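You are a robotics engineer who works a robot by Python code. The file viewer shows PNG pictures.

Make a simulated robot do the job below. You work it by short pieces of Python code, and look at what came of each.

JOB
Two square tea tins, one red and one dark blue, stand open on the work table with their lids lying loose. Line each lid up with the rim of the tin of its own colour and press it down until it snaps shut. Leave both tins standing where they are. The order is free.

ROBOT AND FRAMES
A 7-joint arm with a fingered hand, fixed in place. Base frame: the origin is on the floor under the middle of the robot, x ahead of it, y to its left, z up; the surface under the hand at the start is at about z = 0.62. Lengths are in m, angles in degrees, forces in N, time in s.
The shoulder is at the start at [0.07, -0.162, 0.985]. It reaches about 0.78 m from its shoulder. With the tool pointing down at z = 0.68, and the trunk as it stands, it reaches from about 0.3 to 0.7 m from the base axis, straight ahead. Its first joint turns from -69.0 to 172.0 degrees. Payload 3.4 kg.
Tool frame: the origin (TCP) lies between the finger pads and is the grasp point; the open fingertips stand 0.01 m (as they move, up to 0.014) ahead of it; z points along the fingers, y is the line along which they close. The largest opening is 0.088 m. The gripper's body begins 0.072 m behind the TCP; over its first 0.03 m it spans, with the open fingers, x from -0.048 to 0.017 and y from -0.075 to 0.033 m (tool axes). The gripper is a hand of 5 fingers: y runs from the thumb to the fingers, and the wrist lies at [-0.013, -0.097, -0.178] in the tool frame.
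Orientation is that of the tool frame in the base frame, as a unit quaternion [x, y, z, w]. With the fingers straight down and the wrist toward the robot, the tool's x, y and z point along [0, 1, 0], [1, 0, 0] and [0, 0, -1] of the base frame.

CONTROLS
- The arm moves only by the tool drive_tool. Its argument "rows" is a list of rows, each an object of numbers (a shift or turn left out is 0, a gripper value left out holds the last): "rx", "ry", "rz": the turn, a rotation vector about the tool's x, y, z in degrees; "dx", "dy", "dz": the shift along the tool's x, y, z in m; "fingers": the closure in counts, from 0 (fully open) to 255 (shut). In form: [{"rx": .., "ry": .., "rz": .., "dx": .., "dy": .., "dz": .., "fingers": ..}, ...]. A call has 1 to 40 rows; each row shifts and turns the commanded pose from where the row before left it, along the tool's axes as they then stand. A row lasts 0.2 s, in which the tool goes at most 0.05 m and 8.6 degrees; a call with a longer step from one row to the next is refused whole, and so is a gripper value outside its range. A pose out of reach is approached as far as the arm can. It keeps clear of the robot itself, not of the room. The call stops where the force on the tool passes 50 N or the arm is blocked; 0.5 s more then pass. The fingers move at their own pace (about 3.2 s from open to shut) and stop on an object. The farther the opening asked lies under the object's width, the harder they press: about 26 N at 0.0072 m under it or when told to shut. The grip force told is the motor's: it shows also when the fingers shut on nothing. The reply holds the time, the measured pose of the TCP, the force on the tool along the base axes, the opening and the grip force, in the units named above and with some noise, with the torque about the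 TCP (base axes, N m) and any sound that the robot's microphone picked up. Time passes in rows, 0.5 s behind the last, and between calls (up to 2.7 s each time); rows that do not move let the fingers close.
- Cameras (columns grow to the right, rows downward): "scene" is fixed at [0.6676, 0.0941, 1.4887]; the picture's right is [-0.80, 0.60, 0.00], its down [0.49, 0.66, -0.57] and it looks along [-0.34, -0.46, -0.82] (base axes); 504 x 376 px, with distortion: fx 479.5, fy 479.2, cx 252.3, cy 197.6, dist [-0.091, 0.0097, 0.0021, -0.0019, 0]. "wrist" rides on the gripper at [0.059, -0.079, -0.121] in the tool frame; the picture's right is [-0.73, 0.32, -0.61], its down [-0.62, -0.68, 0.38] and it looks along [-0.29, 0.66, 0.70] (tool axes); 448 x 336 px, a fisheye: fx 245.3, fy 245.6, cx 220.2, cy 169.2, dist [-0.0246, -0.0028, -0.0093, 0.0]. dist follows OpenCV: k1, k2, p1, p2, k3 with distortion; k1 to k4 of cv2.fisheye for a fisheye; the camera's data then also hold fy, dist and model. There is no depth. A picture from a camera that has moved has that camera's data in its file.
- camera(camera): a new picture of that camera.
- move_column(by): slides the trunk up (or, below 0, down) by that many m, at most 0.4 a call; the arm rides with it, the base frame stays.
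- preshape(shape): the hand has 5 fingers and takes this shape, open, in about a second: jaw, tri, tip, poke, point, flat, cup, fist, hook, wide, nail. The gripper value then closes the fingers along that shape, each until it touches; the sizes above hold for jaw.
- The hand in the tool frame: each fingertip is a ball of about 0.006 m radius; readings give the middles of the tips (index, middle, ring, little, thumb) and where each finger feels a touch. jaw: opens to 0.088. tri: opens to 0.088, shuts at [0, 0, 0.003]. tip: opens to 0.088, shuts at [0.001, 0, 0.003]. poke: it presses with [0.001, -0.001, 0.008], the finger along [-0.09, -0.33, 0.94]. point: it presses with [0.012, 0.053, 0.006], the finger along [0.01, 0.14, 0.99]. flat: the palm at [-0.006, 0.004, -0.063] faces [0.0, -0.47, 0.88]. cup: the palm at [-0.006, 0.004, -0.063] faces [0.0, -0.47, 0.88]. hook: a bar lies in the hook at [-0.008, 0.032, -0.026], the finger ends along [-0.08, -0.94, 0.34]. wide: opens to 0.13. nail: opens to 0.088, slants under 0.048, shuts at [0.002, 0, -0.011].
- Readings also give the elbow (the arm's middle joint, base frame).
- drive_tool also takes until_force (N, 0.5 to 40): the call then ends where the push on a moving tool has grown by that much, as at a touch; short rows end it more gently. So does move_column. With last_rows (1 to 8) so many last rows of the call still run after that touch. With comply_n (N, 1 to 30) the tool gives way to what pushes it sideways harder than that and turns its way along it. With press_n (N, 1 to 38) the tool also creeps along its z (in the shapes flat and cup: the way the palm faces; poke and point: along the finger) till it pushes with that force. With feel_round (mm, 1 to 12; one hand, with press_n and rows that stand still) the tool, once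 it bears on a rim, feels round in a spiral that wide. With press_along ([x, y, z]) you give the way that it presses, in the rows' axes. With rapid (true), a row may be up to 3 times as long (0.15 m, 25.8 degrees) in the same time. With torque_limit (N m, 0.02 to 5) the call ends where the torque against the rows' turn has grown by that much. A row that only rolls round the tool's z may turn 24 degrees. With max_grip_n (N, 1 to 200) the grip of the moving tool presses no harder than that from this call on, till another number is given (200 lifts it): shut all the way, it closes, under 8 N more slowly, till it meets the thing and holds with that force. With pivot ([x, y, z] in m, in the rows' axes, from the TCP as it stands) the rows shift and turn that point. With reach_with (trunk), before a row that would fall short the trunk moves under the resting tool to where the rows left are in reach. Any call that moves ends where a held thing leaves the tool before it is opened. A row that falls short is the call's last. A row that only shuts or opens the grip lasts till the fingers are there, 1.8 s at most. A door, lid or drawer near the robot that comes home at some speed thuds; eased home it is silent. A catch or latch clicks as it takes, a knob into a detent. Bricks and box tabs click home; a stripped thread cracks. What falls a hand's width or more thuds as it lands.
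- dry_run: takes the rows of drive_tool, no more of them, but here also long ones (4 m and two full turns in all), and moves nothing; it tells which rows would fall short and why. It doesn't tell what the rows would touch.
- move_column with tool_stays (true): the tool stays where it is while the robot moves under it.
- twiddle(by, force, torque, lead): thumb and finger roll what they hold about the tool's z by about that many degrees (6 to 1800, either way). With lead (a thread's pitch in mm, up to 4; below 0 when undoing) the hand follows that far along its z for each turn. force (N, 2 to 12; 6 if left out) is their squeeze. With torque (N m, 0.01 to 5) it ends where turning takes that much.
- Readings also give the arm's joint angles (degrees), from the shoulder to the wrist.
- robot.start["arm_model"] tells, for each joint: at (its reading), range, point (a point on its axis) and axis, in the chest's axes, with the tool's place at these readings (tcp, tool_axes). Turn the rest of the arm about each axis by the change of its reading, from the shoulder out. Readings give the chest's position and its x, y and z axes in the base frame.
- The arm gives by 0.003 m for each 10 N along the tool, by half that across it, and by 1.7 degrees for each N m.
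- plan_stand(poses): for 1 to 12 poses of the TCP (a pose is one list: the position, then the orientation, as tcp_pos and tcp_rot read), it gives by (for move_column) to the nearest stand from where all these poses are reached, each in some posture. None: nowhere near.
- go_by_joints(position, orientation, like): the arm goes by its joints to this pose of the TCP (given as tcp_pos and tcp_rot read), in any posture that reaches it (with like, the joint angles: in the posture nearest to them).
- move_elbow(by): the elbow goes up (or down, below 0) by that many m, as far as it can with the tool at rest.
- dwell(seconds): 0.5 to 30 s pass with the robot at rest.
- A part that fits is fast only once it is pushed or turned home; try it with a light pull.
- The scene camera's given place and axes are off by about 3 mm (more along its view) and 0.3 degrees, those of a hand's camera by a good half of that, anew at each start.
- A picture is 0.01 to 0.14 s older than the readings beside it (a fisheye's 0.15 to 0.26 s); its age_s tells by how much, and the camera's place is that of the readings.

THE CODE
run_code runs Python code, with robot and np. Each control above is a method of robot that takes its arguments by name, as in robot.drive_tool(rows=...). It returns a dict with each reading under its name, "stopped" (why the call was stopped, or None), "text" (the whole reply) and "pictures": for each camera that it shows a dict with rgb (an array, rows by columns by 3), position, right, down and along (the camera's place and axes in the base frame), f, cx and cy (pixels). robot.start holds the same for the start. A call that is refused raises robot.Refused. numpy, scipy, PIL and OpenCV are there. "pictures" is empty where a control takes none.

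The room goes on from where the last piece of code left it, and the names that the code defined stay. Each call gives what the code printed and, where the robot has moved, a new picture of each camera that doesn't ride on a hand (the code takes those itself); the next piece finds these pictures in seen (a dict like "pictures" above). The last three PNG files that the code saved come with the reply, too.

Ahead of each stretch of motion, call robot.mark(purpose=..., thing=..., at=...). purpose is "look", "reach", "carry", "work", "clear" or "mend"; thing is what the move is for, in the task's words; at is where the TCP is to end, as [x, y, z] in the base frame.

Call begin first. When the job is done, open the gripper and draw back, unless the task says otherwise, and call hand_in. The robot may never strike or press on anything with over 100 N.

Request:
begin()

```text
The code runs in /workdir/runs/start0.
time_s: 0.0
tcp_pos: [0.3796, -0.395, 0.9117]
tcp_rot: [0.707, 0.708, 0.0, 0.0]
ft_force: [-0.5, -0.3, -0.8]
wrist_torque: [0.01, -0.02, 0.01]
opening: 0.0878
finger_force: 0.1
shape: jaw
fingertips: [[0.0051, 0.0483, 0.0013], [-0.0088, 0.0499, 0.0033], [-0.023, 0.0501, 0.0001], [-0.036, 0.0474, -0.0164], [-0.0001, -0.0499, 0.0004]]
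joint angles: [-57.8, 81.7, 84.7, 119.4, 85.6, -80.9, 21.2]
elbow: [0.0552, -0.4704, 0.9735]
trunk travel left (down, up): [-0.472, 0.468]
chest position: [-0.0003, -0.0024, 0.9857]
chest axes: [[1.0, 0.0002, 0.0001], [-0.0002, 1.0, 0.0025], [-0.0001, -0.0025, 1.0]]
at 0 s; pictures: scene
```

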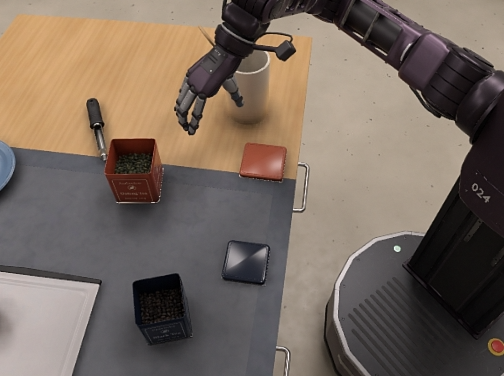

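```python
import cv2, json
from PIL import Image
print(robot.start.keys())
print(robot.start['arm_model'])
s=robot.camera(camera='scene'); w=robot.camera(camera='wrist')
print(s['text']); print(w['text'])
S0=s['pictures']['scene']; W0=w['pictures']['wrist']
for P in (S0,W0): print({k:v for k,v in P.items() if k!='rgb'})
Image.fromarray(S0['rgb']).resize((1512,1128),Image.LANCZOS).save('s.png')
Image.fromarray(W0['rgb']).resize((1344,1008),Image.LANCZOS).save('w.png')
```

```text
dict_keys(['stopped', 'text', 'time_s', 'tcp_pos', 'tcp_rot', 'ft_force', 'wrist_torque', 'opening', 'finger_force', 'shape', 'fingertips', 'joint angles', 'elbow', 'trunk travel left (down, up)', 'chest position', 'chest axes', 'pictures', 'arm_model'])
{'at': [-57.8, 81.67, 84.68, 119.38, 85.58, -80.92, 21.22], 'range': [[-66.0, 170.0], [-23.0, 147.0], [-147.0, 147.0], [2.0, 144.0], [-164.0, 164.0], [-81.0, 81.0], [-172.0, 172.0]], 'point': [[0.0701, -0.0927, 0.0002], [0.0701, -0.1592, 0.0004], [0.0588, -0.2509, -0.0065], [0.0574, -0.469, -0.01], [0.1361, -0.4655, 0.03], [0.2833, -0.4015, 0.1056], [0.3164, -0.4016, 0.0617]], 'axis': [[0.0, -1.0, 0.0025], [-0.5328, 0.0021, 0.8462], [-0.1226, -0.9896, -0.0747], [-0.4528, -0.0112, 0.8915], [0.8297, 0.3608, 0.426], [0.2906, -0.9307, 0.2223], [0.6016, -0.003, -0.7988]], 'slides': [False, False, False, False, False, False, False], 'tcp': [0.3802, -0.3896, -0.0723], 'tool_axes': [[-0.0016, 1.0, -0.0049], [1.0, 0.0016, -0.0003], [-0.0003, -0.0049, -1.0]]}
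taken
taken
{'position': array([0.6676, 0.0941, 1.4887]), 'right': array([-0.8017,  0.5977,  0.    ]), 'down': array([ 0.4907,  0.6581, -0.571 ]), 'along': array([-0.3413, -0.4578, -0.8209]), 'f': 479.5, 'cx': 252.3, 'cy': 197.6, 'fy': 479.2, 'dist': array([-0.091 ,  0.0097,  0.0021, -0.0019,  0.    ]), 'model': 'radial', 'age_s': 0.051}
{'position': array([ 0.3009, -0.3353,  1.0315]), 'right': array([ 0.3232, -0.7265,  0.6064]), 'down': array([-0.68  , -0.6239, -0.3851]), 'along': array([ 0.6582, -0.2878, -0.6957]), 'f': 245.3, 'cx': 220.2, 'cy': 169.2, 'fy': 245.6, 'dist': array([-0.0246, -0.0028, -0.0093,  0.    ]), 'model': 'fisheye', 'age_s': 0.223}
at 0 s; pictures: s.png, w.png
```

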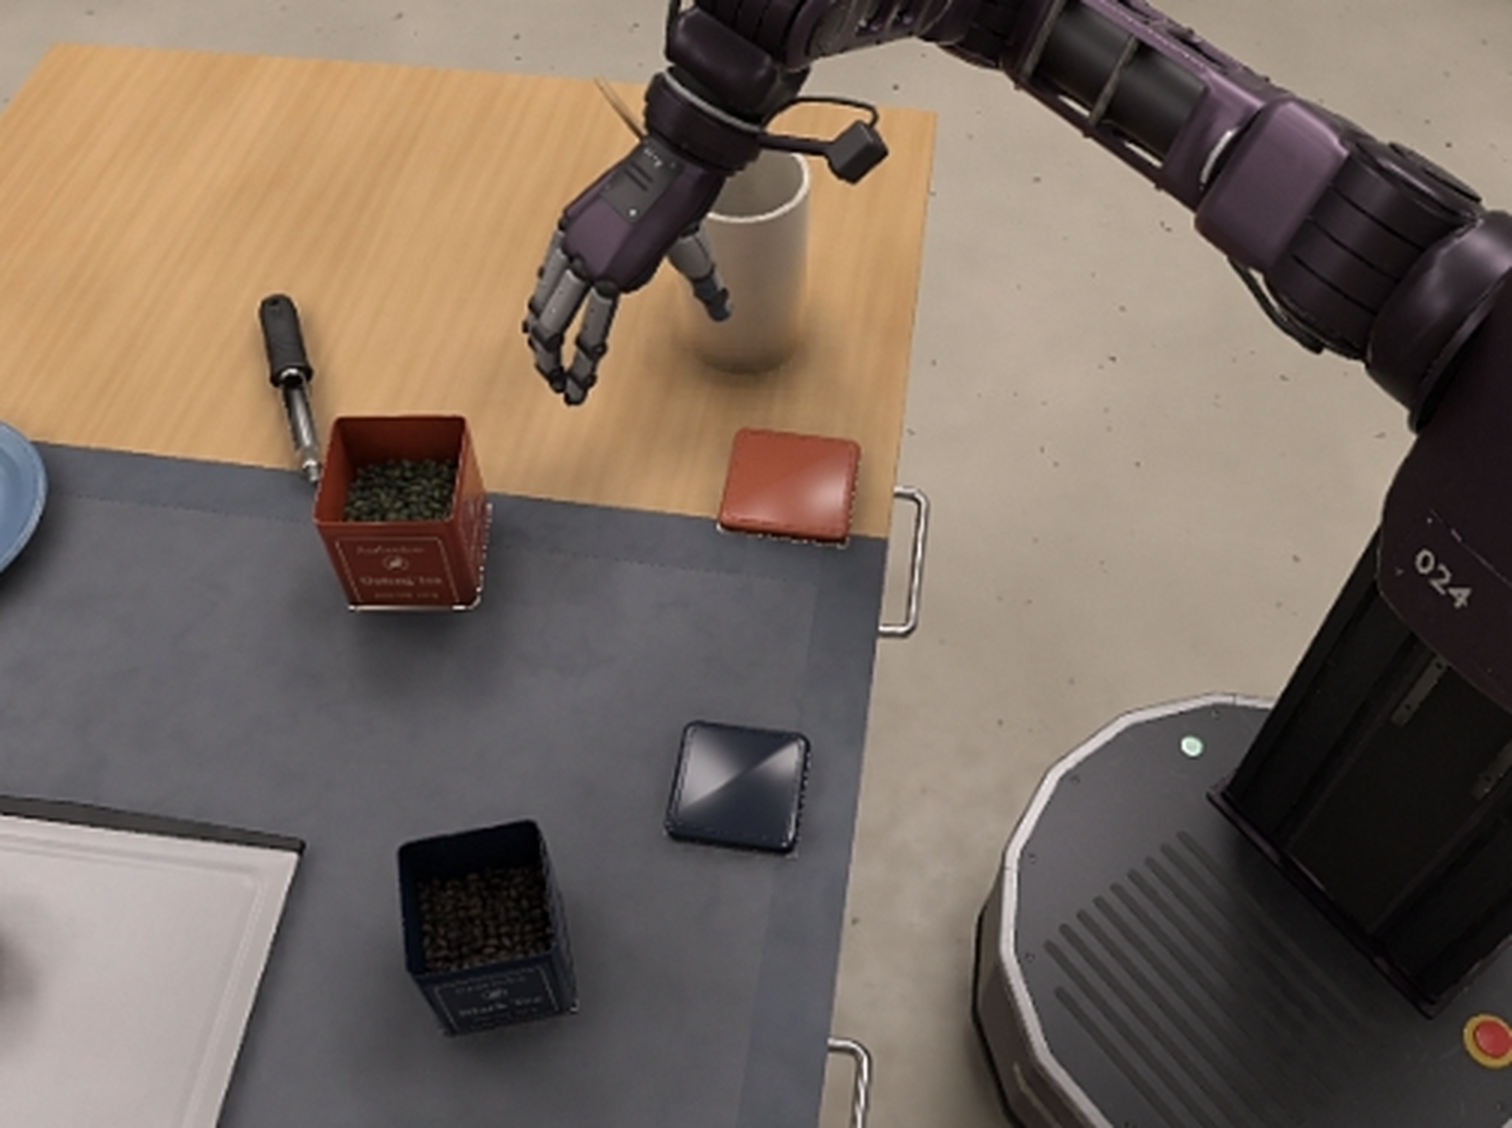

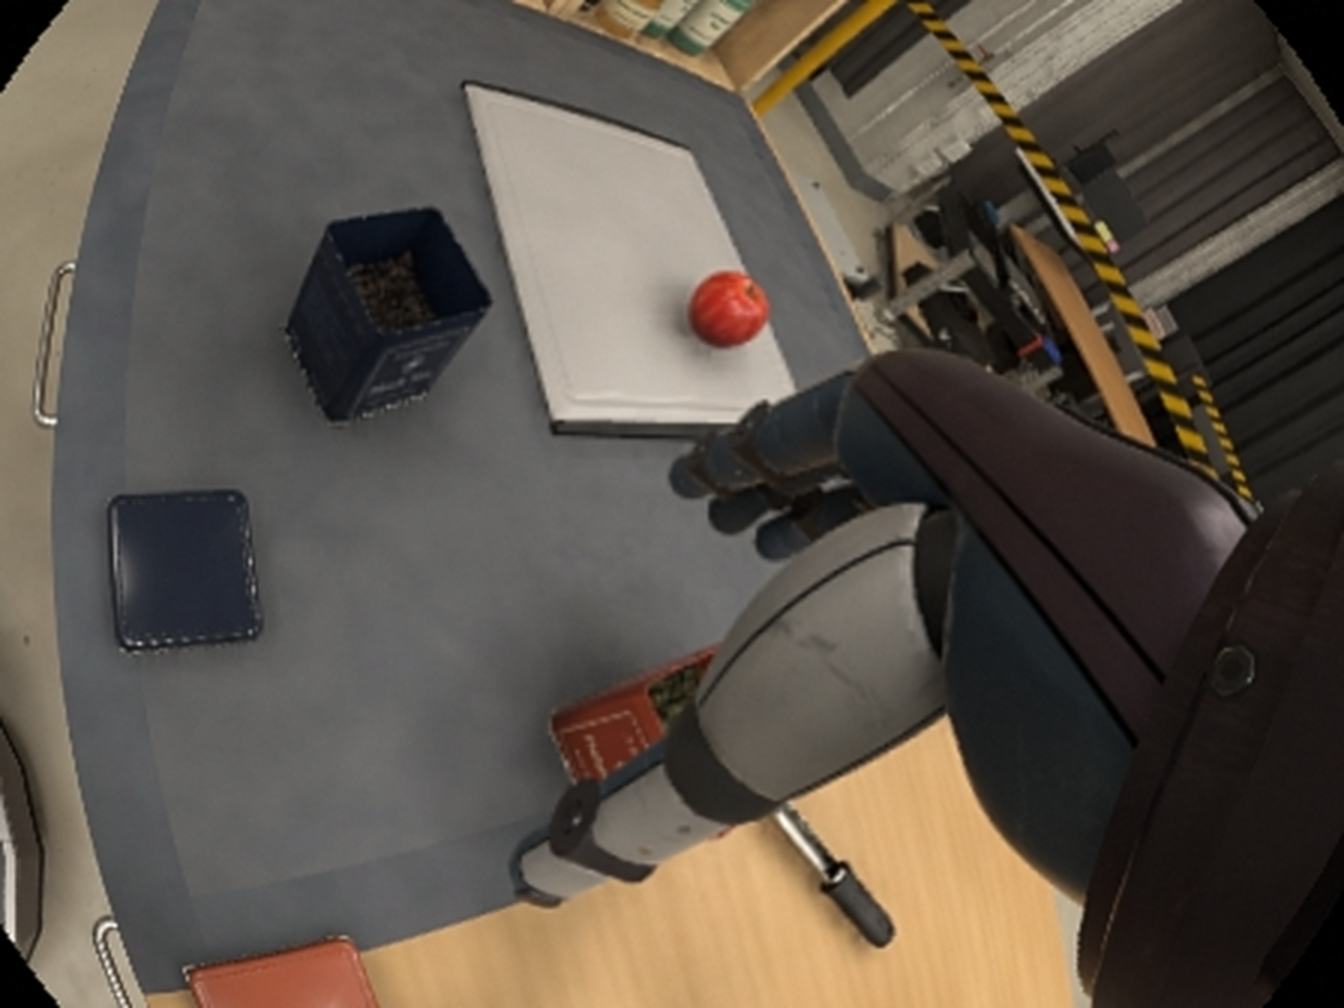

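```python
from scipy.spatial.transform import Rotation as Rot
from scipy.optimize import least_squares
def shot(cam,n=8):
    Ps=[robot.camera(camera=cam)['pictures'][cam] for _ in range(n)]
    P=dict(Ps[-1]); P['rgb']=np.mean([p['rgb'].astype(float) for p in Ps],0)
    for k in ('position','right','down','along'): P[k]=np.mean([p[k] for p in Ps],0)
    return P
def camR(P):
    M=np.array([P['right'],P['down'],P['along']]); U,_,Vt=np.linalg.svd(M); return U@Vt
def proj(P,X):
    X=np.atleast_2d(X); c=(X-P['position'])@camR(P).T
    d=P['dist']
    if P['model']=='fisheye':
        r=np.hypot(c[:,0],c[:,1]); th=np.arctan2(r,c[:,2]); td=th*(1+d[0]*th**2+d[1]*th**4+d[2]*th**6+d[3]*th**8)
        x=c[:,0]/r*td; y=c[:,1]/r*td
    else:
        a=c[:,0]/c[:,2]; b=c[:,1]/c[:,2]; r2=a*a+b*b; k=1+d[0]*r2+d[1]*r2**2+d[4]*r2**3
        x=a*k+2*d[2]*a*b+d[3]*(r2+2*a*a); y=b*k+d[2]*(r2+2*b*b)+2*d[3]*a*b
    return np.c_[P['f']*x+P['cx'],P['fy']*y+P['cy']]
def ray(P,uv):
    K=np.array([[P['f'],0,P['cx']],[0,P['fy'],P['cy']],[0,0,1]])
    uv=np.array(uv,float).reshape(-1,1,2)
    n=(cv2.fisheye.undistortPoints(uv,K,np.array(P['dist'])) if P['model']=='fisheye' else cv2.undistortPoints(uv,K,np.array(P['dist']))).reshape(-1,2)
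    d=np.c_[n,np.ones(len(n))]@camR(P); return d/np.linalg.norm(d,axis=1,keepdims=True)
def onz(P,uv,z):
    d=ray(P,uv); return P['position']+d*((z-P['position'][2])/d[:,2])[:,None]
def crop(P,x0,y0,w,h,k=10,gamma=1.0,lines=None,grid=True):
    im=np.clip(P['rgb'],0,255)/255.
    im=(im**gamma*255).astype(np.uint8)
    M=np.array([[k,0,(-x0+0.5)*k-0.5],[0,k,(-y0+0.5)*k-0.5]])
    c=cv2.warpAffine(im,M,(w*k,h*k),flags=cv2.INTER_CUBIC)
    f=lambda p:(np.array(p)-[x0,y0]+0.5)*k-0.5
    if grid:
        for x in range((x0//10+1)*10,x0+w,10):
            X=int(f([x,0])[0]); cv2.line(c,(X,0),(X,8),(255,255,0),1); cv2.putText(c,str(x),(X-12,20),0,0.4,(255,255,0),1)
        for y in range((y0//10+1)*10,y0+h,10):
            Y=int(f([0,y])[1]); cv2.line(c,(0,Y),(8,Y),(255,255,0),1); cv2.putText(c,str(y),(10,Y+4),0,0.4,(255,255,0),1)
    if lines:
        for L,col in lines:
            pts=f(proj(P,L)); 
            for p in pts: cv2.circle(c,tuple(np.round(p*16).astype(int)),16,col,-1,cv2.LINE_AA,4)
    return c
def save(n,im): Image.fromarray(im).save(n)
S0=shot('scene',12); W0=shot('wrist',12)
a=np.hstack([crop(S0,95,130,80,80,9,0.7),crop(S0,222,122,80,80,9,0.7)])
b=np.hstack([crop(S0,122,268,80,80,9,0.5),crop(S0,205,222,80,80,9,0.6)])
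save('a.png',np.vstack([a,b]))
save('b.png',np.hstack([crop(W0,85,60,90,90,9,0.5),crop(W0,17,145,90,90,9,0.6)]))
```

```text
at 0 s; pictures: a.png, b.png
```

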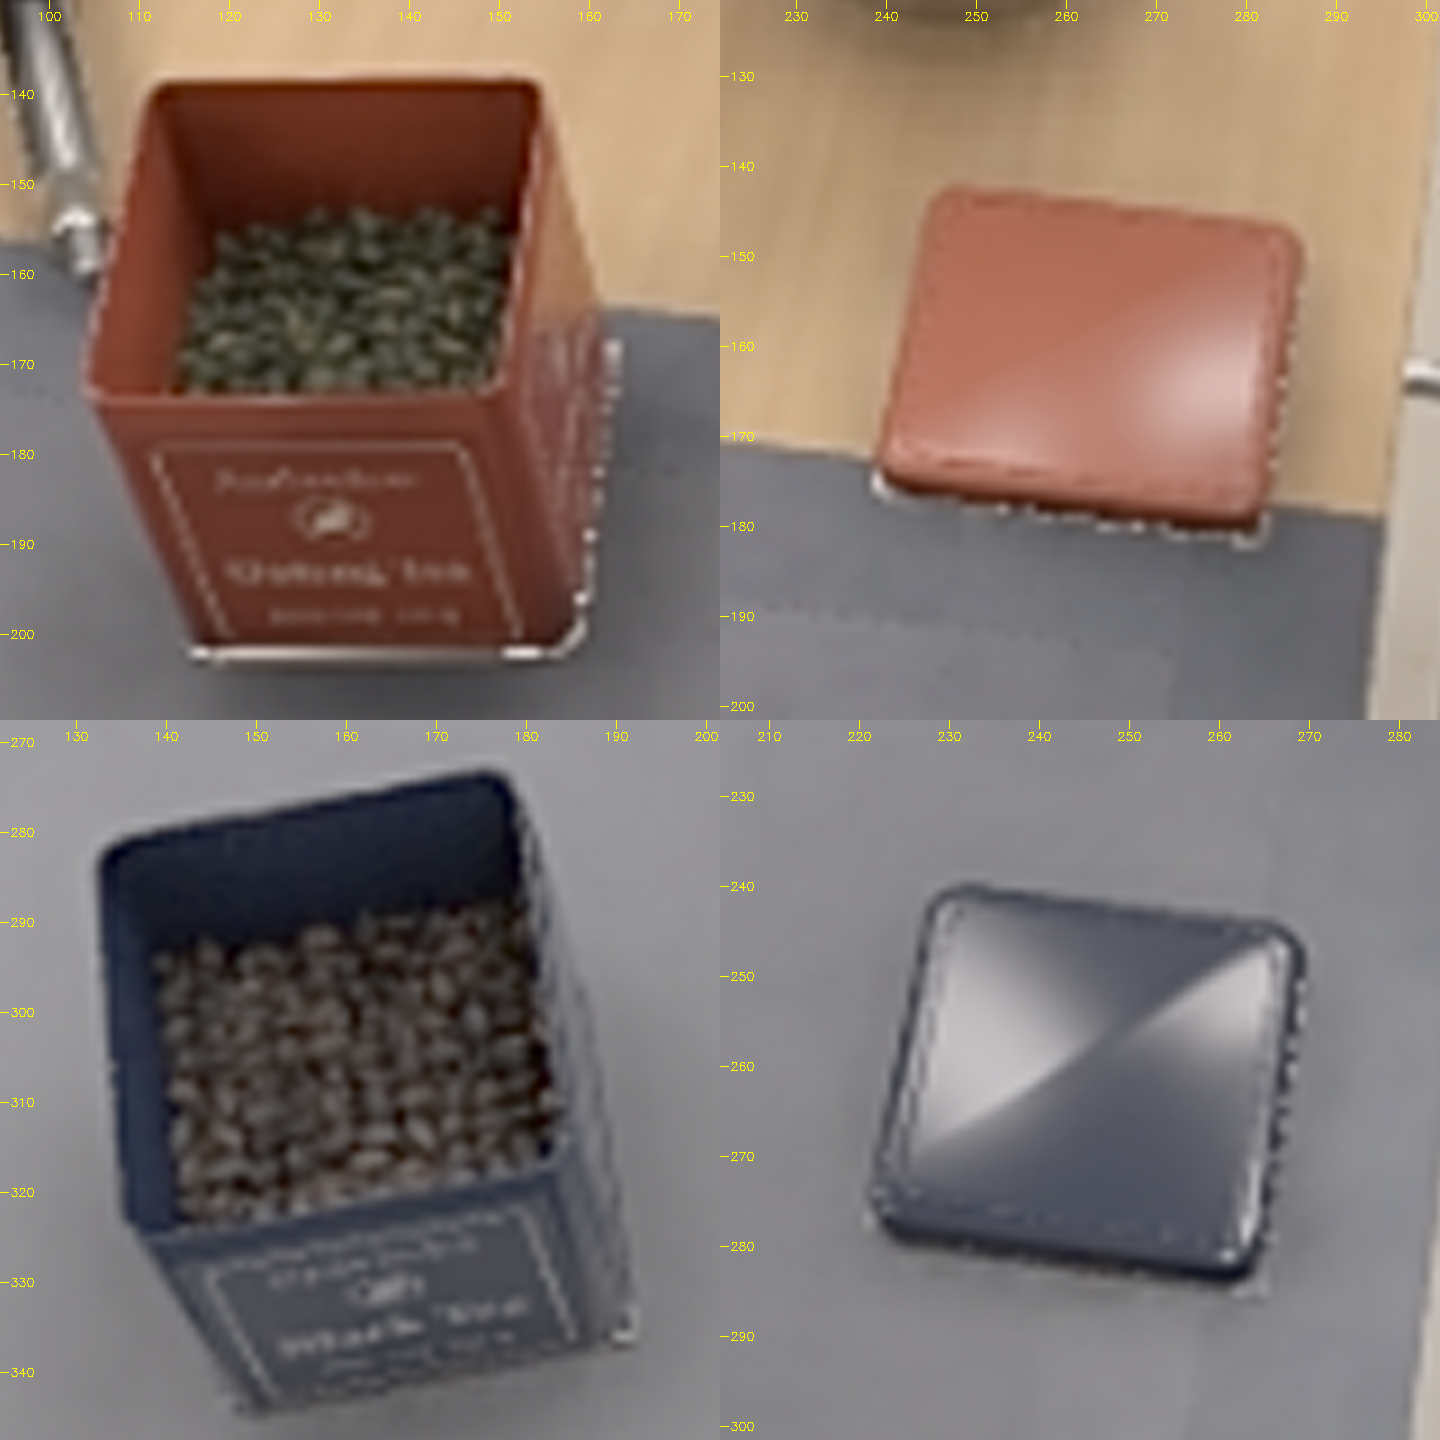

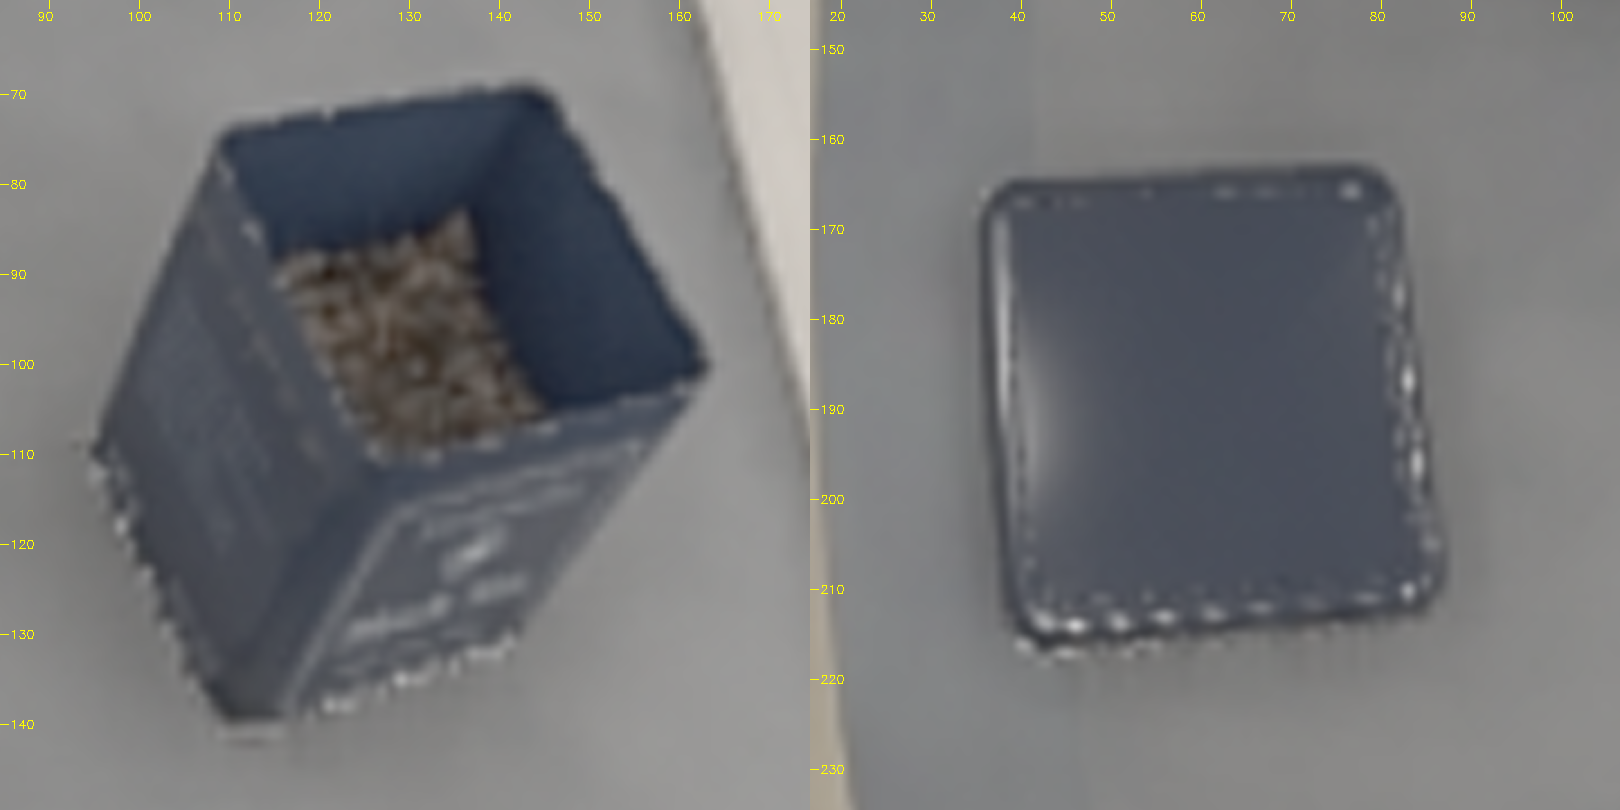

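```python
def c2p(pts,x0,y0,k=9,ox=0,oy=0): return (np.array(pts,float)-[ox,oy]+0.5)/k-0.5+[x0,y0]
rt=c2p([(152,80),(543,76),(500,398),(82,402)],95,130); rb=c2p([(620,335),(582,659),(186,659)],95,130)
bt=c2p([(97,845),(514,763),(563,1168),(126,1243)],122,268,oy=720); bb=c2p([(640,1342),(238,1419)],122,268,oy=720)
wt=c2p([(215,130),(547,80),(717,378),(378,470)],85,60); wb=c2p([(83,440),(222,752),(527,650)],85,60)
def tri(obs):
    A=np.zeros((3,3));b=np.zeros(3)
    for P,uv in obs:
        d=ray(P,uv)[0]; M=np.eye(3)-np.outer(d,d); A+=M; b+=M@P['position']
    X=np.linalg.solve(A,b); return X,[np.round(proj(P,X)[0]-uv,2) for P,uv in obs]
np.set_printoptions(precision=4,suppress=True,linewidth=150)
print(onz(S0,bt,0.72)); print(onz(W0,wt,0.72))
print(onz(S0,bb,0.62)); print(onz(W0,wb,0.62))
print(onz(S0,rt,0.72)); print(onz(S0,rb,0.62))
rl=c2p([(932,180),(1308,225),(1265,520),(875,478)],222,122,ox=720)
bl=c2p([(932,880),(1310,927),(1258,1275),(865,1228)],205,222,ox=720,oy=720)
wl=c2p([(978,182),(1395,163),(1450,610),(1010,645)],17,145,ox=810)
print(onz(S0,rl,0.63));print(onz(S0,bl,0.63));print(onz(W0,wl,0.63))
```

```text
[[ 0.6233 -0.3167  0.72  ]
 [ 0.5484 -0.2834  0.72  ]
 [ 0.5851 -0.2071  0.72  ]
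 [ 0.6581 -0.2427  0.72  ]]
[[ 0.594  -0.1973  0.72  ]
 [ 0.6691 -0.232   0.72  ]
 [ 0.6327 -0.307   0.72  ]
 [ 0.5567 -0.2733  0.72  ]]
[[ 0.5817 -0.2052  0.62  ]
 [ 0.6567 -0.2402  0.62  ]]
[[ 0.5889 -0.1983  0.62  ]
 [ 0.5514 -0.2742  0.62  ]
 [ 0.6268 -0.3104  0.62  ]]
[[ 0.4983 -0.641   0.72  ]
 [ 0.4224 -0.585   0.72  ]
 [ 0.479  -0.5059  0.72  ]
 [ 0.5559 -0.5624  0.72  ]]
[[ 0.4194 -0.5833  0.62  ]
 [ 0.4785 -0.5015  0.62  ]
 [ 0.5567 -0.5599  0.62  ]]
[[ 0.2271 -0.5253  0.63  ]
 [ 0.1572 -0.4538  0.63  ]
 [ 0.2271 -0.3848  0.63  ]
 [ 0.2973 -0.4536  0.63  ]]
[[ 0.413  -0.3306  0.63  ]
 [ 0.3513 -0.2692  0.63  ]
 [ 0.413  -0.2081  0.63  ]
 [ 0.4748 -0.268   0.63  ]]
[[ 0.4152 -0.2003  0.63  ]
 [ 0.4773 -0.2616  0.63  ]
 [ 0.4146 -0.3235  0.63  ]
 [ 0.3543 -0.2617  0.63  ]]
at 0 s; pictures: none, as the robot has not moved
```

```python
for i,j in [(0,2),(1,3),(2,0),(3,1)]: print('rim',tri([(S0,bt[i]),(W0,wt[j])]))
print('bot',tri([(S0,bb[0]),(W0,wb[0])]))
for i,j in [(0,2),(1,3),(2,0),(3,1)]: print('lid',tri([(S0,bl[i]),(W0,wl[j])]))
save('a.png',np.hstack([crop(S0,60,255,60,60,12,0.7),crop(W0,160,115,60,60,12,0.7)]))
save('b.png',np.hstack([crop(W0,170,200,90,90,9,0.7),crop(W0,40,246,90,90,9,0.7)]))
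save('c.png',crop(S0,160,0,160,150,8,0.7))
```

```text
rim (array([ 0.6231, -0.3093,  0.7305]), [array([0.88, 0.53]), array([0.99, 0.06])])
rim (array([ 0.5492, -0.2766,  0.7307]), [array([0.86, 0.38]), array([1.01, 0.02])])
rim (array([ 0.5856, -0.2024,  0.7299]), [array([0.6 , 0.21]), array([0.59, 0.01])])
rim (array([ 0.6575, -0.2366,  0.7309]), [array([0.8 , 0.39]), array([0.76, 0.04])])
bot (array([ 0.5825, -0.2017,  0.6295]), [array([0.15, 0.04]), array([ 0.13, -0.  ])])
lid (array([ 0.414 , -0.3252,  0.6374]), [array([0.99, 0.25]), array([ 1.21, -0.11])])
lid (array([ 0.3539, -0.2643,  0.6398]), [array([0.62, 0.02]), array([ 0.71, -0.13])])
lid (array([ 0.4141, -0.2042,  0.6381]), [array([0.88, 0.05]), array([ 0.9 , -0.12])])
lid (array([ 0.4754, -0.2639,  0.6369]), [array([0.75, 0.19]), array([ 0.82, -0.05])])
at 0 s; pictures: a.png, b.png, c.png
```

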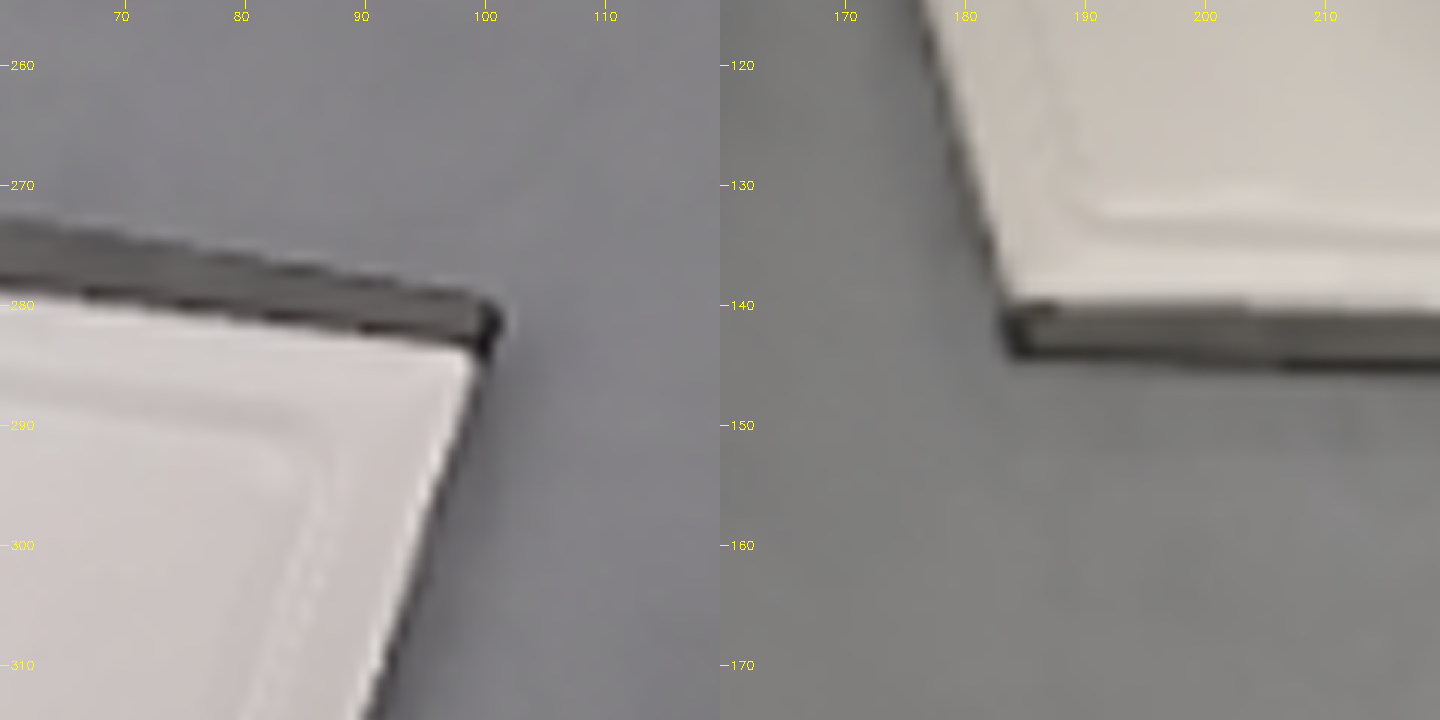

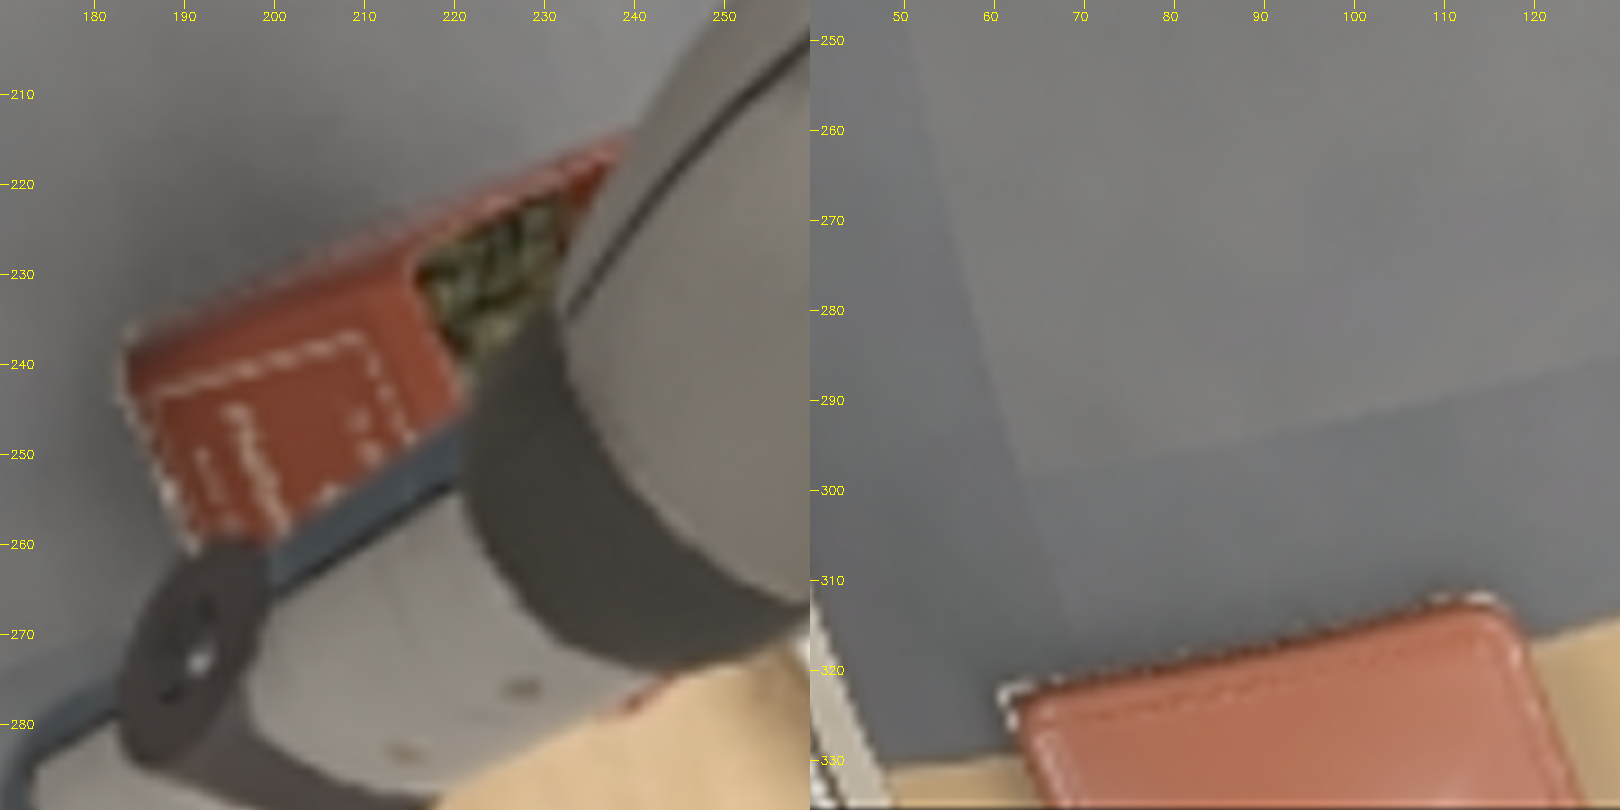

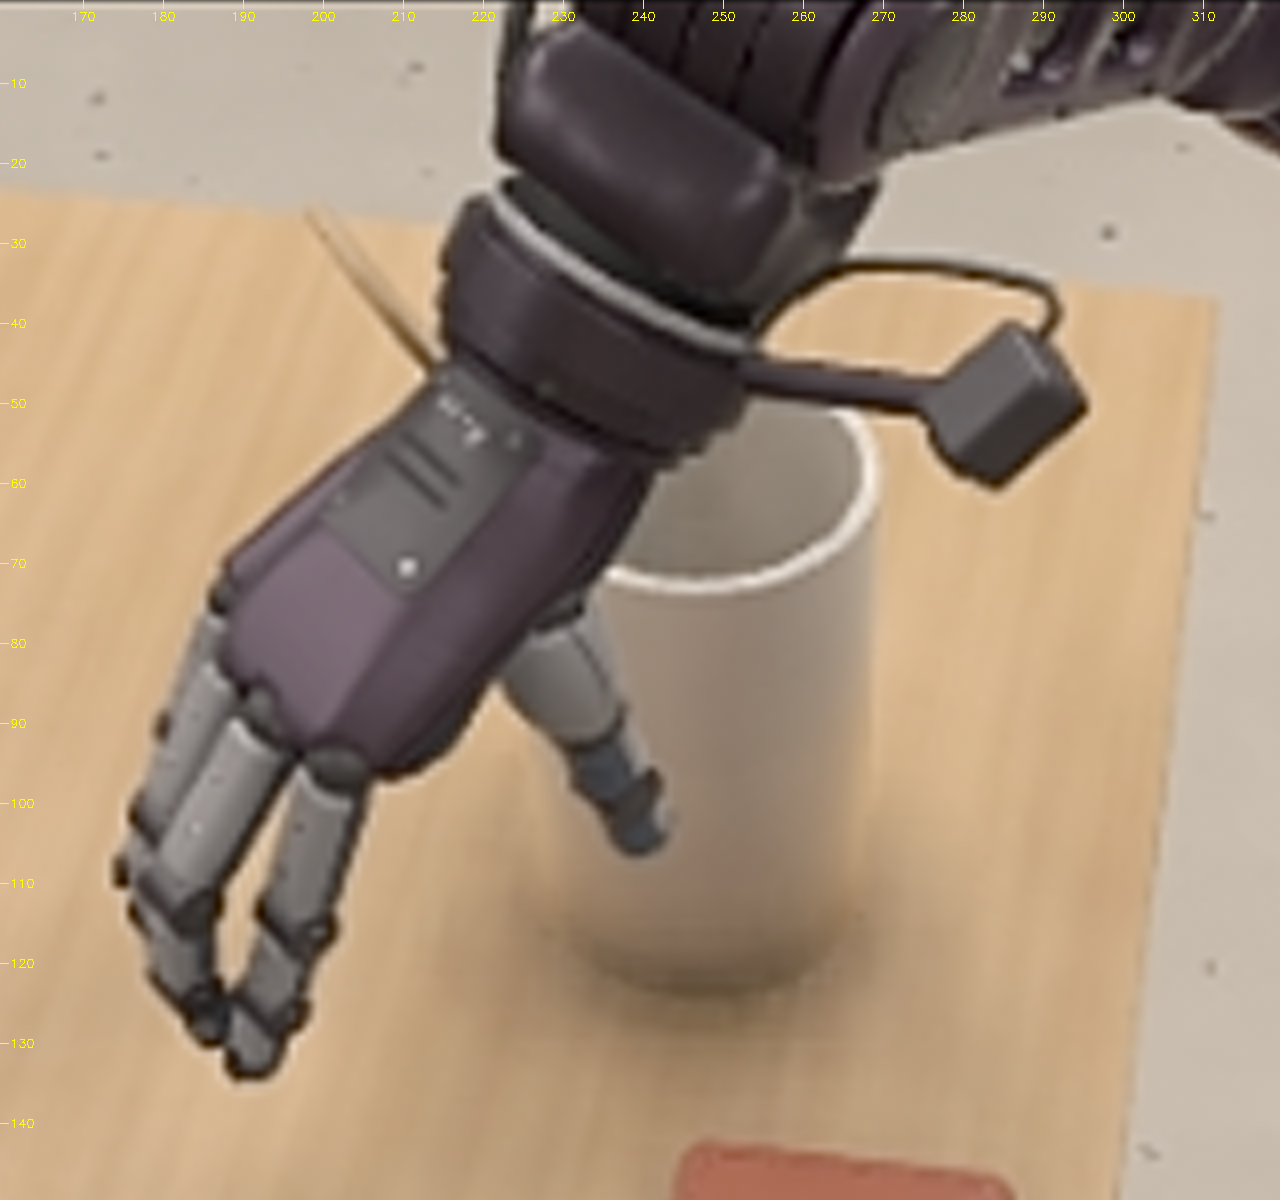

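```python
def Rdown(psi):
    p=np.radians(psi); return Rot.from_matrix(np.array([[-np.sin(p),np.cos(p),0],[np.cos(p),np.sin(p),0],[0,0,-1]]).T)
def state(n=6):
    rs=[robot.camera(camera='wrist') for _ in range(n)]
    return rs
print(state(1)[0].keys())
poses=[([0.414,-0.265,0.635],-45),([0.604,-0.256,0.73],-25),([0.604,-0.256,0.79],-25),([0.228,-0.452,0.635],-45),([0.228,-0.452,0.75],-45),([0.49,-0.565,0.73],-36),([0.49,-0.565,0.80],-36)]
print(robot.plan_stand(poses=[list(p)+list(Rdown(a).as_quat()) for p,a in poses])['text'])
def rows_between(ps,Rs,fing=None):
    rows=[]
    for i in range(1,len(ps)):
        d=Rs[i-1].inv().apply(np.array(ps[i])-ps[i-1]); r=(Rs[i-1].inv()*Rs[i]).as_rotvec(degrees=True)
        row=dict(dx=float(d[0]),dy=float(d[1]),dz=float(d[2]),rx=float(r[0]),ry=float(r[1]),rz=float(r[2]))
        if fing is not None: row['fingers']=float(fing[i] if np.ndim(fing) else fing)
        rows.append(row)
    return rows
p0=np.array(robot.start['tcp_pos']); R0=Rot.from_quat(robot.start['tcp_rot'])
r=robot.dry_run(rows=rows_between([p0]+[np.array(p) for p,a in poses],[R0]+[Rdown(a) for p,a in poses])); print(r)
print(onz(S0,[(248,124),(229,110),(266,110)],0.625), onz(S0,[(247,73),(269,58)],0.78))
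```

```text
dict_keys(['stopped', 'text', 'taken', 'pictures'])
by: 0.0
{'stopped': None, 'text': 'would fall short: row 1, 2 (row 1: joint 1, 2 at its end (1 is at the shoulder); short by 0.018 m and 3.0 degrees; another posture of the arm reaches the last pose; with reach_with the robot looks for a place from which the rows are in reach)\nfingertips at the last pose, as now bent (base frame): [[0.533, -0.588, 0.798], [0.526, -0.6, 0.797], [0.518, -0.611, 0.8], [0.508, -0.62, 0.816], [0.45, -0.534, 0.799]]', 'would fall short': 'row 1, 2 (row 1: joint 1, 2 at its end (1 is at the shoulder); short by 0.018 m and 3.0 degrees; another posture of the arm reaches the last pose; with reach_with the robot looks for a place from which the rows are in reach)', 'fingertips at the last pose, as now bent (base frame)': [[0.533, -0.588, 0.798], [0.526, -0.6, 0.797], [0.518, -0.611, 0.8], [0.508, -0.62, 0.816], [0.45, -0.534, 0.799]], 'pictures': {}}
[[ 0.1848 -0.5712  0.625 ]
 [ 0.1944 -0.6389  0.625 ]
 [ 0.1195 -0.5831  0.625 ]] [[ 0.1808 -0.5783  0.78  ]
 [ 0.1097 -0.5901  0.78  ]]
at 0 s; pictures: scene
```

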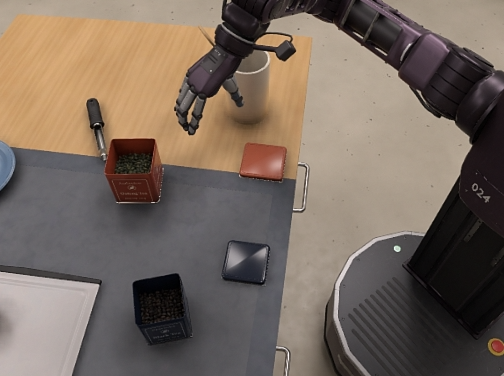

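```python
AM=robot.start['arm_model']; CH=np.array(robot.start['chest position']); CA=np.array(robot.start['chest axes']).T
rng_=np.array(AM['range']); 
def fk(q,dz=0):
    R=np.eye(3); t=np.zeros(3); pts=[]
    for i in range(7):
        p=np.array(AM['point'][i]); a=np.array(AM['axis'][i]); a=a/np.linalg.norm(a)
        pts.append(R@p+t)
        Ri=Rot.from_rotvec(a*np.radians(q[i]-AM['at'][i])).as_matrix()
        t=R@(p-Ri@p)+t; R=R@Ri
    tc=R@np.array(AM['tcp'])+t; Rt=R@np.array(AM['tool_axes']).T
    o=CH+[0,0,dz]
    return CA@tc+o, CA@Rt, np.array(pts)@CA.T+o
def ik(p,R,dz,q0):
    mid=rng_.mean(1); half=(rng_[:,1]-rng_[:,0])/2
    def f(q):
        t,Rt,_=fk(q,dz); m=half-np.abs(q-mid)
        return np.r_[(t-p)*1000,(Rot.from_matrix(Rt)*R.inv()).as_rotvec(degrees=True)*3,0.5*np.exp(-m/15)]
    s=least_squares(f,np.clip(q0,rng_[:,0]+.1,rng_[:,1]-.1),bounds=(rng_[:,0],rng_[:,1]),max_nfev=80)
    return s.x,np.linalg.norm(s.fun[:6]),(half-np.abs(s.x-mid)).min(),fk(s.x,dz)[2][3]
for name,p,hs in [('blid',[0.414,-0.265,0.635],[-45,45]),('btin',[0.604,-0.256,0.73],[-25,65]),('btin+',[0.604,-0.256,0.78],[-25,65]),('rlid',[0.228,-0.452,0.635],[-45,45]),('rtin',[0.49,-0.565,0.73],[-36,54])]:
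    for h in hs:
        for dz in (-0.1,0,0.1,0.2):
            q,e,m,el=ik(np.array(p),Rdown(h),dz,np.array(AM['at']))
            print(name,h,dz,np.round(q),round(e,1),round(m),el.round(2))
```

```text
blid -45 -0.1 [-52. 136.  21. 134.  49. -68. 141.] 0.0 10 [ 0.27 -0.37  1.01]
blid -45 0 [-66. 147.  11. 125.  35. -56. 160.] 14.4 0 [ 0.32 -0.33  1.07]
blid -45 0.1 [-66. 147.   2. 119.  27. -37. 165.] 95.3 0 [ 0.32 -0.33  1.17]
blid -45 0.2 [-66. 140.   0. 116.  21. -30. 163.] 186.5 0 [ 0.3  -0.36  1.26]
blid 45 -0.1 [-40. 109.  13. 118. 104. -22. -19.] 0.0 26 [ 0.16 -0.45  0.95]
blid 45 0 [-63. 129.   5. 109.  90.  12.  -1.] 0.0 3 [ 0.26 -0.4   1.05]
blid 45 0.1 [-66. 133.   0. 110. 110.  17. -20.] 80.4 0 [ 0.27 -0.39  1.15]
blid 45 0.2 [-66. 125.   0. 111. 114.  14. -31.] 174.4 0 [ 0.24 -0.41  1.23]
btin -25 -0.1 [-58. 141.  42.  89.  77. -53.  80.] 0.0 6 [ 0.29 -0.34  1.  ]
btin -25 0 [-66. 147.  30.  88.  66. -39.  98.] 2.0 0 [ 0.32 -0.32  1.07]
btin -25 0.1 [-66. 147.  17.  95.  41. -26. 127.] 67.7 0 [ 0.32 -0.32  1.17]
btin -25 0.2 [-66. 147.  10.  98.  25. -22. 143.] 149.5 0 [ 0.32 -0.33  1.27]
btin 65 -0.1 [-66. 142.  38.  56. 164. -58. -77.] 5.9 0 [ 0.31 -0.34  0.97]
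btin 65 0 [-66. 141.  28.  73. 164. -34. -78.] 39.6 0 [ 0.31 -0.34  1.06]
btin 65 0.1 [-66. 147.   9.  83.  39.  21.  52.] 83.3 0 [ 0.32 -0.33  1.17]
btin 65 0.2 [-66. 147.   6.  92.  68.  15.  21.] 158.5 0 [ 0.32 -0.33  1.27]
btin+ -25 -0.1 [-54. 140.  47.  88.  81. -59.  73.] 0.0 7 [ 0.28 -0.35  1.01]
btin+ -25 0 [-62. 143.  37.  89.  71. -47.  88.] 0.0 4 [ 0.31 -0.33  1.09]
btin+ -25 0.1 [-66. 147.  22.  92.  53. -30. 113.] 31.8 0 [ 0.32 -0.32  1.17]
btin+ -25 0.2 [-66. 147.  13.  97.  32. -23. 136.] 107.5 0 [ 0.32 -0.32  1.27]
btin+ 65 -0.1 [-66. 142.  47.  49. 157. -69. -72.] 0.0 0 [ 0.31 -0.33  0.97]
btin+ 65 0 [-66. 141.  34.  65. 164. -46. -78.] 20.5 0 [ 0.31 -0.34  1.07]
btin+ 65 0.1 [-66. 143.  23.  80. 164. -23. -77.] 63.4 0 [ 0.31 -0.34  1.17]
btin+ 65 0.2 [-66. 147.   8.  88.  54.  17.  36.] 119.2 0 [ 0.32 -0.33  1.27]
rlid -45 -0.1 [-60.  42.  62. 139.  42. -78.  50.] 0.0 3 [-0.11 -0.39  0.77]
rlid -45 0 [-49.  32.  43. 129.  26. -67.  42.] 0.0 14 [-0.11 -0.34  0.8 ]
rlid -45 0.1 [-42.  26.  30. 112.  16. -52.  39.] 0.0 24 [-0.09 -0.31  0.87]
rlid -45 0.2 [-36.  32.  12.  90.   2. -34.  58.] 0.0 30 [-0.06 -0.33  0.96]
rlid 45 -0.1 [-61.  53.  67. 107. 107. -79. -65.] 0.0 2 [-0.07 -0.42  0.8 ]
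rlid 45 0 [-53.  51.  47.  98. 102. -69. -75.] 0.0 12 [-0.06 -0.41  0.86]
rlid 45 0.1 [-44.  54.  23.  82. 108. -55. -90.] 0.0 22 [-0.03 -0.42  0.94]
rlid 45 0.2 [ -21.   51.   -3.   55.  119.  -52. -111.] 0.0 29 [ 0.03 -0.4   0.99]
rtin -36 -0.1 [-39. 106.  26.  74.  84. -48.  38.] 0.0 27 [ 0.15 -0.45  0.95]
rtin -36 0 [-52. 118.   4.  72.  95. -20.  48.] 0.0 14 [ 0.2  -0.43  1.05]
rtin -36 0.1 [-66. 123.   0.  74.  31.  -8. 122.] 31.0 0 [ 0.23 -0.42  1.13]
rtin -36 0.2 [-66. 117.   0.  82.   5. -14. 143.] 111.1 0 [ 0.21 -0.44  1.22]
rtin 54 -0.1 [-66. 119.  31.  29. 164. -79. -99.] 32.7 0 [ 0.23 -0.43  0.93]
rtin 54 0 [ -66.  113.   25.   48.  164.  -57. -102.] 51.3 0 [ 0.2  -0.44  1.02]
rtin 54 0.1 [ -66.  111.   18.   64.  164.  -36. -103.] 89.6 0 [ 0.19 -0.45  1.11]
rtin 54 0.2 [ -66.  110.   11.   75.  164.  -19. -105.] 147.2 0 [ 0.18 -0.45  1.21]
at 0 s; pictures: none, as the robot has not moved
```

```python
for name,p,hs in [('start',p0,[0]),('blid',[0.414,-0.265,0.635],[-45,45]),('btin',[0.604,-0.256,0.73],[-25,65]),('btin+',[0.604,-0.256,0.80],[-25,65]),('rlid',[0.228,-0.452,0.635],[-45]),('rlid+',[0.228,-0.452,0.76],[-45]),('rtin',[0.49,-0.565,0.73],[-36]),('rtin+',[0.49,-0.565,0.80],[-36])]:
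    for h in hs:
        for dz in (0,0.05,0.1,0.15,0.2):
            q,e,m,el=ik(np.array(p),Rdown(h),dz,np.array([0,30,20,80,20,-60,40.]))
            print(name,h,dz,np.round(q),round(e,1),round(m),el.round(2))
```

```text
start 0 0 [-56.  81.  83. 119.  86. -81.  21.] 0.0 0 [ 0.06 -0.47  0.97]
start 0 0.05 [-50.  77.  69. 122.  80. -75.  20.] 0.0 6 [ 0.04 -0.47  1.  ]
start 0 0.1 [-46.  73.  57. 123.  73. -69.  20.] 0.0 12 [ 0.03 -0.46  1.03]
start 0 0.15 [-43.  70.  45. 122.  66. -63.  20.] 0.0 18 [ 0.03 -0.46  1.06]
start 0 0.2 [-39.  68.  33. 119.  60. -56.  19.] 0.0 25 [ 0.02 -0.45  1.09]
blid -45 0 [  94.   54. -137.  124.   33.  -78.  136.] 0.0 3 [ 0.27 -0.4   0.98]
blid -45 0.05 [  3. -15.  22. 117. -26. -77.  16.] 0.0 4 [ 0.11 -0.09  0.74]
blid -45 0.1 [ -2.  -5.  14. 108. -23. -72.  31.] 0.0 9 [ 0.08 -0.14  0.78]
blid -45 0.15 [ -4.  10.  -2.  97. -19. -68.  53.] 0.0 13 [ 0.07 -0.22  0.83]
blid -45 0.2 [ -3.   8.  -1.  85. -22. -58.  57.] 0.0 23 [ 0.08 -0.2   0.88]
blid 45 0 [  6.  64. -22. 109.  75. -51. -24.] 0.0 30 [ 0.11 -0.44  0.85]
blid 45 0.05 [  5.  59. -23. 102.  73. -48. -30.] 0.0 33 [ 0.11 -0.42  0.87]
blid 45 0.1 [  5.  53. -26.  93.  73. -44. -38.] 0.0 37 [ 0.11 -0.4   0.89]
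blid 45 0.15 [  6.  47. -29.  83.  76. -41. -48.] 0.0 40 [ 0.12 -0.38  0.92]
blid 45 0.2 [  9.  41. -31.  69.  82. -37. -61.] 0.0 44 [ 0.13 -0.35  0.95]
btin -25 0 [ 83.  48. -94.  87.  49. -67.  76.] 0.0 14 [ 0.3  -0.37  0.96]
btin -25 0.05 [ 55.  42. -58.  84.  32. -74.  62.] 0.0 7 [ 0.28 -0.35  0.91]
btin -25 0.1 [ 39.  31. -34.  78.  16. -73.  49.] 0.0 8 [ 0.26 -0.31  0.89]
btin -25 0.15 [ 34.  24. -27.  70.   9. -66.  44.] 0.0 15 [ 0.25 -0.28  0.91]
btin -25 0.2 [ 35.  22. -31.  59.   8. -56.  47.] 0.0 25 [ 0.26 -0.26  0.96]
btin 65 0 [ 78.  42. -81.  48. 117. -67. -68.] 0.0 14 [ 0.31 -0.35  0.94]
btin 65 0.05 [ 68.  38. -68.  42. 108. -68. -72.] 0.0 13 [ 0.32 -0.33  0.95]
btin 65 0.1 [ 68.  32. -80.  28. 122. -64. -84.] 0.0 17 [ 0.33 -0.3   0.99]
btin 65 0.15 [ 62.  23. -48.  12.  95. -66. -94.] 7.8 10 [ 0.34 -0.26  1.01]
btin 65 0.2 [ 56.  21. -42.  11.  91. -59. -98.] 22.6 9 [ 0.33 -0.25  1.04]
btin+ -25 0 [ 105.   46. -116.   90.   64.  -64.   78.] 0.0 17 [ 0.3  -0.37  1.04]
btin+ -25 0.05 [  93.   47. -106.   88.   55.  -64.   79.] 0.0 17 [ 0.3  -0.37  1.04]
btin+ -25 0.1 [ 66.  46. -73.  85.  39. -72.  69.] 0.0 9 [ 0.29 -0.36  1.  ]
btin+ -25 0.15 [ 47.  38. -48.  80.  25. -73.  57.] 0.0 8 [ 0.27 -0.33  0.97]
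btin+ -25 0.2 [ 35.  26. -28.  73.  11. -69.  44.] 0.0 12 [ 0.25 -0.28  0.97]
btin+ 65 0 [  95.   43. -104.   52.  134.  -66.  -67.] 0.0 15 [ 0.31 -0.35  1.  ]
btin+ 65 0.05 [ 87.  43. -98.  50. 129. -64. -69.] 0.0 17 [ 0.31 -0.35  1.02]
btin+ 65 0.1 [ 70.  39. -69.  45. 108. -69. -70.] 0.0 12 [ 0.31 -0.34  1.01]
btin+ 65 0.15 [ 70.  35. -82.  35. 122. -63. -80.] 0.0 18 [ 0.32 -0.32  1.05]
btin+ 65 0.2 [ 64.  23. -44.  12.  90. -70. -93.] 2.8 10 [ 0.34 -0.26  1.07]
rlid -45 0 [-49.  32.  43. 129.  26. -67.  42.] 0.0 14 [-0.11 -0.34  0.8 ]
rlid -45 0.05 [-43.  25.  38. 122.  21. -61.  36.] 0.0 20 [-0.1  -0.31  0.82]
rlid -45 0.1 [-35.  17.  37. 112.  18. -56.  25.] 0.0 25 [-0.08 -0.27  0.84]
rlid -45 0.15 [-31.  14.  36. 102.  16. -47.  19.] 0.0 34 [-0.06 -0.25  0.87]
rlid -45 0.2 [-29.  15.  30.  90.  13. -37.  23.] 0.0 37 [-0.05 -0.26  0.92]
rlid+ -45 0 [-62.  44.  68. 141.  47. -80.  51.] 0.0 1 [-0.11 -0.39  0.88]
rlid+ -45 0.05 [-57.  40.  56. 138.  38. -75.  48.] 0.0 6 [-0.11 -0.38  0.9 ]
rlid+ -45 0.1 [-52.  35.  46. 132.  30. -70.  45.] 0.0 11 [-0.11 -0.35  0.92]
rlid+ -45 0.15 [-46.  29.  40. 126.  23. -64.  39.] 0.0 17 [-0.1  -0.33  0.94]
rlid+ -45 0.2 [-38.  20.  38. 117.  20. -59.  29.] 0.0 22 [-0.09 -0.28  0.95]
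rtin -36 0 [ 27.  66. -12.  72.  48. -65.  27.] 0.0 16 [ 0.15 -0.44  0.88]
rtin -36 0.05 [ 23.  58.  -4.  68.  41. -62.  22.] 0.0 19 [ 0.16 -0.42  0.89]
rtin -36 0.1 [ 22.  49.   3.  61.  34. -58.  15.] 0.0 23 [ 0.17 -0.4   0.91]
rtin -36 0.15 [ 24.  43.   6.  51.  30. -50.   8.] 0.0 31 [ 0.19 -0.38  0.94]
rtin -36 0.2 [ 31.  38.  10.  34.  28. -39.  -2.] 0.0 32 [ 0.22 -0.36  0.99]
rtin+ -36 0 [ 44.  75. -30.  75.  57. -69.  30.] 0.0 12 [ 0.15 -0.46  0.93]
rtin+ -36 0.05 [ 31.  69. -17.  73.  52. -66.  29.] 0.0 15 [ 0.15 -0.45  0.95]
rtin+ -36 0.1 [ 25.  63. -11.  70.  46. -62.  26.] 0.0 19 [ 0.16 -0.43  0.97]
rtin+ -36 0.15 [ 23.  59. -11.  64.  44. -55.  24.] 0.0 26 [ 0.16 -0.42  0.99]
rtin+ -36 0.2 [ 23.  47.   2.  56.  34. -53.  13.] 0.0 28 [ 0.18 -0.39  1.  ]
at 0 s; pictures: none, as the robot has not moved
```

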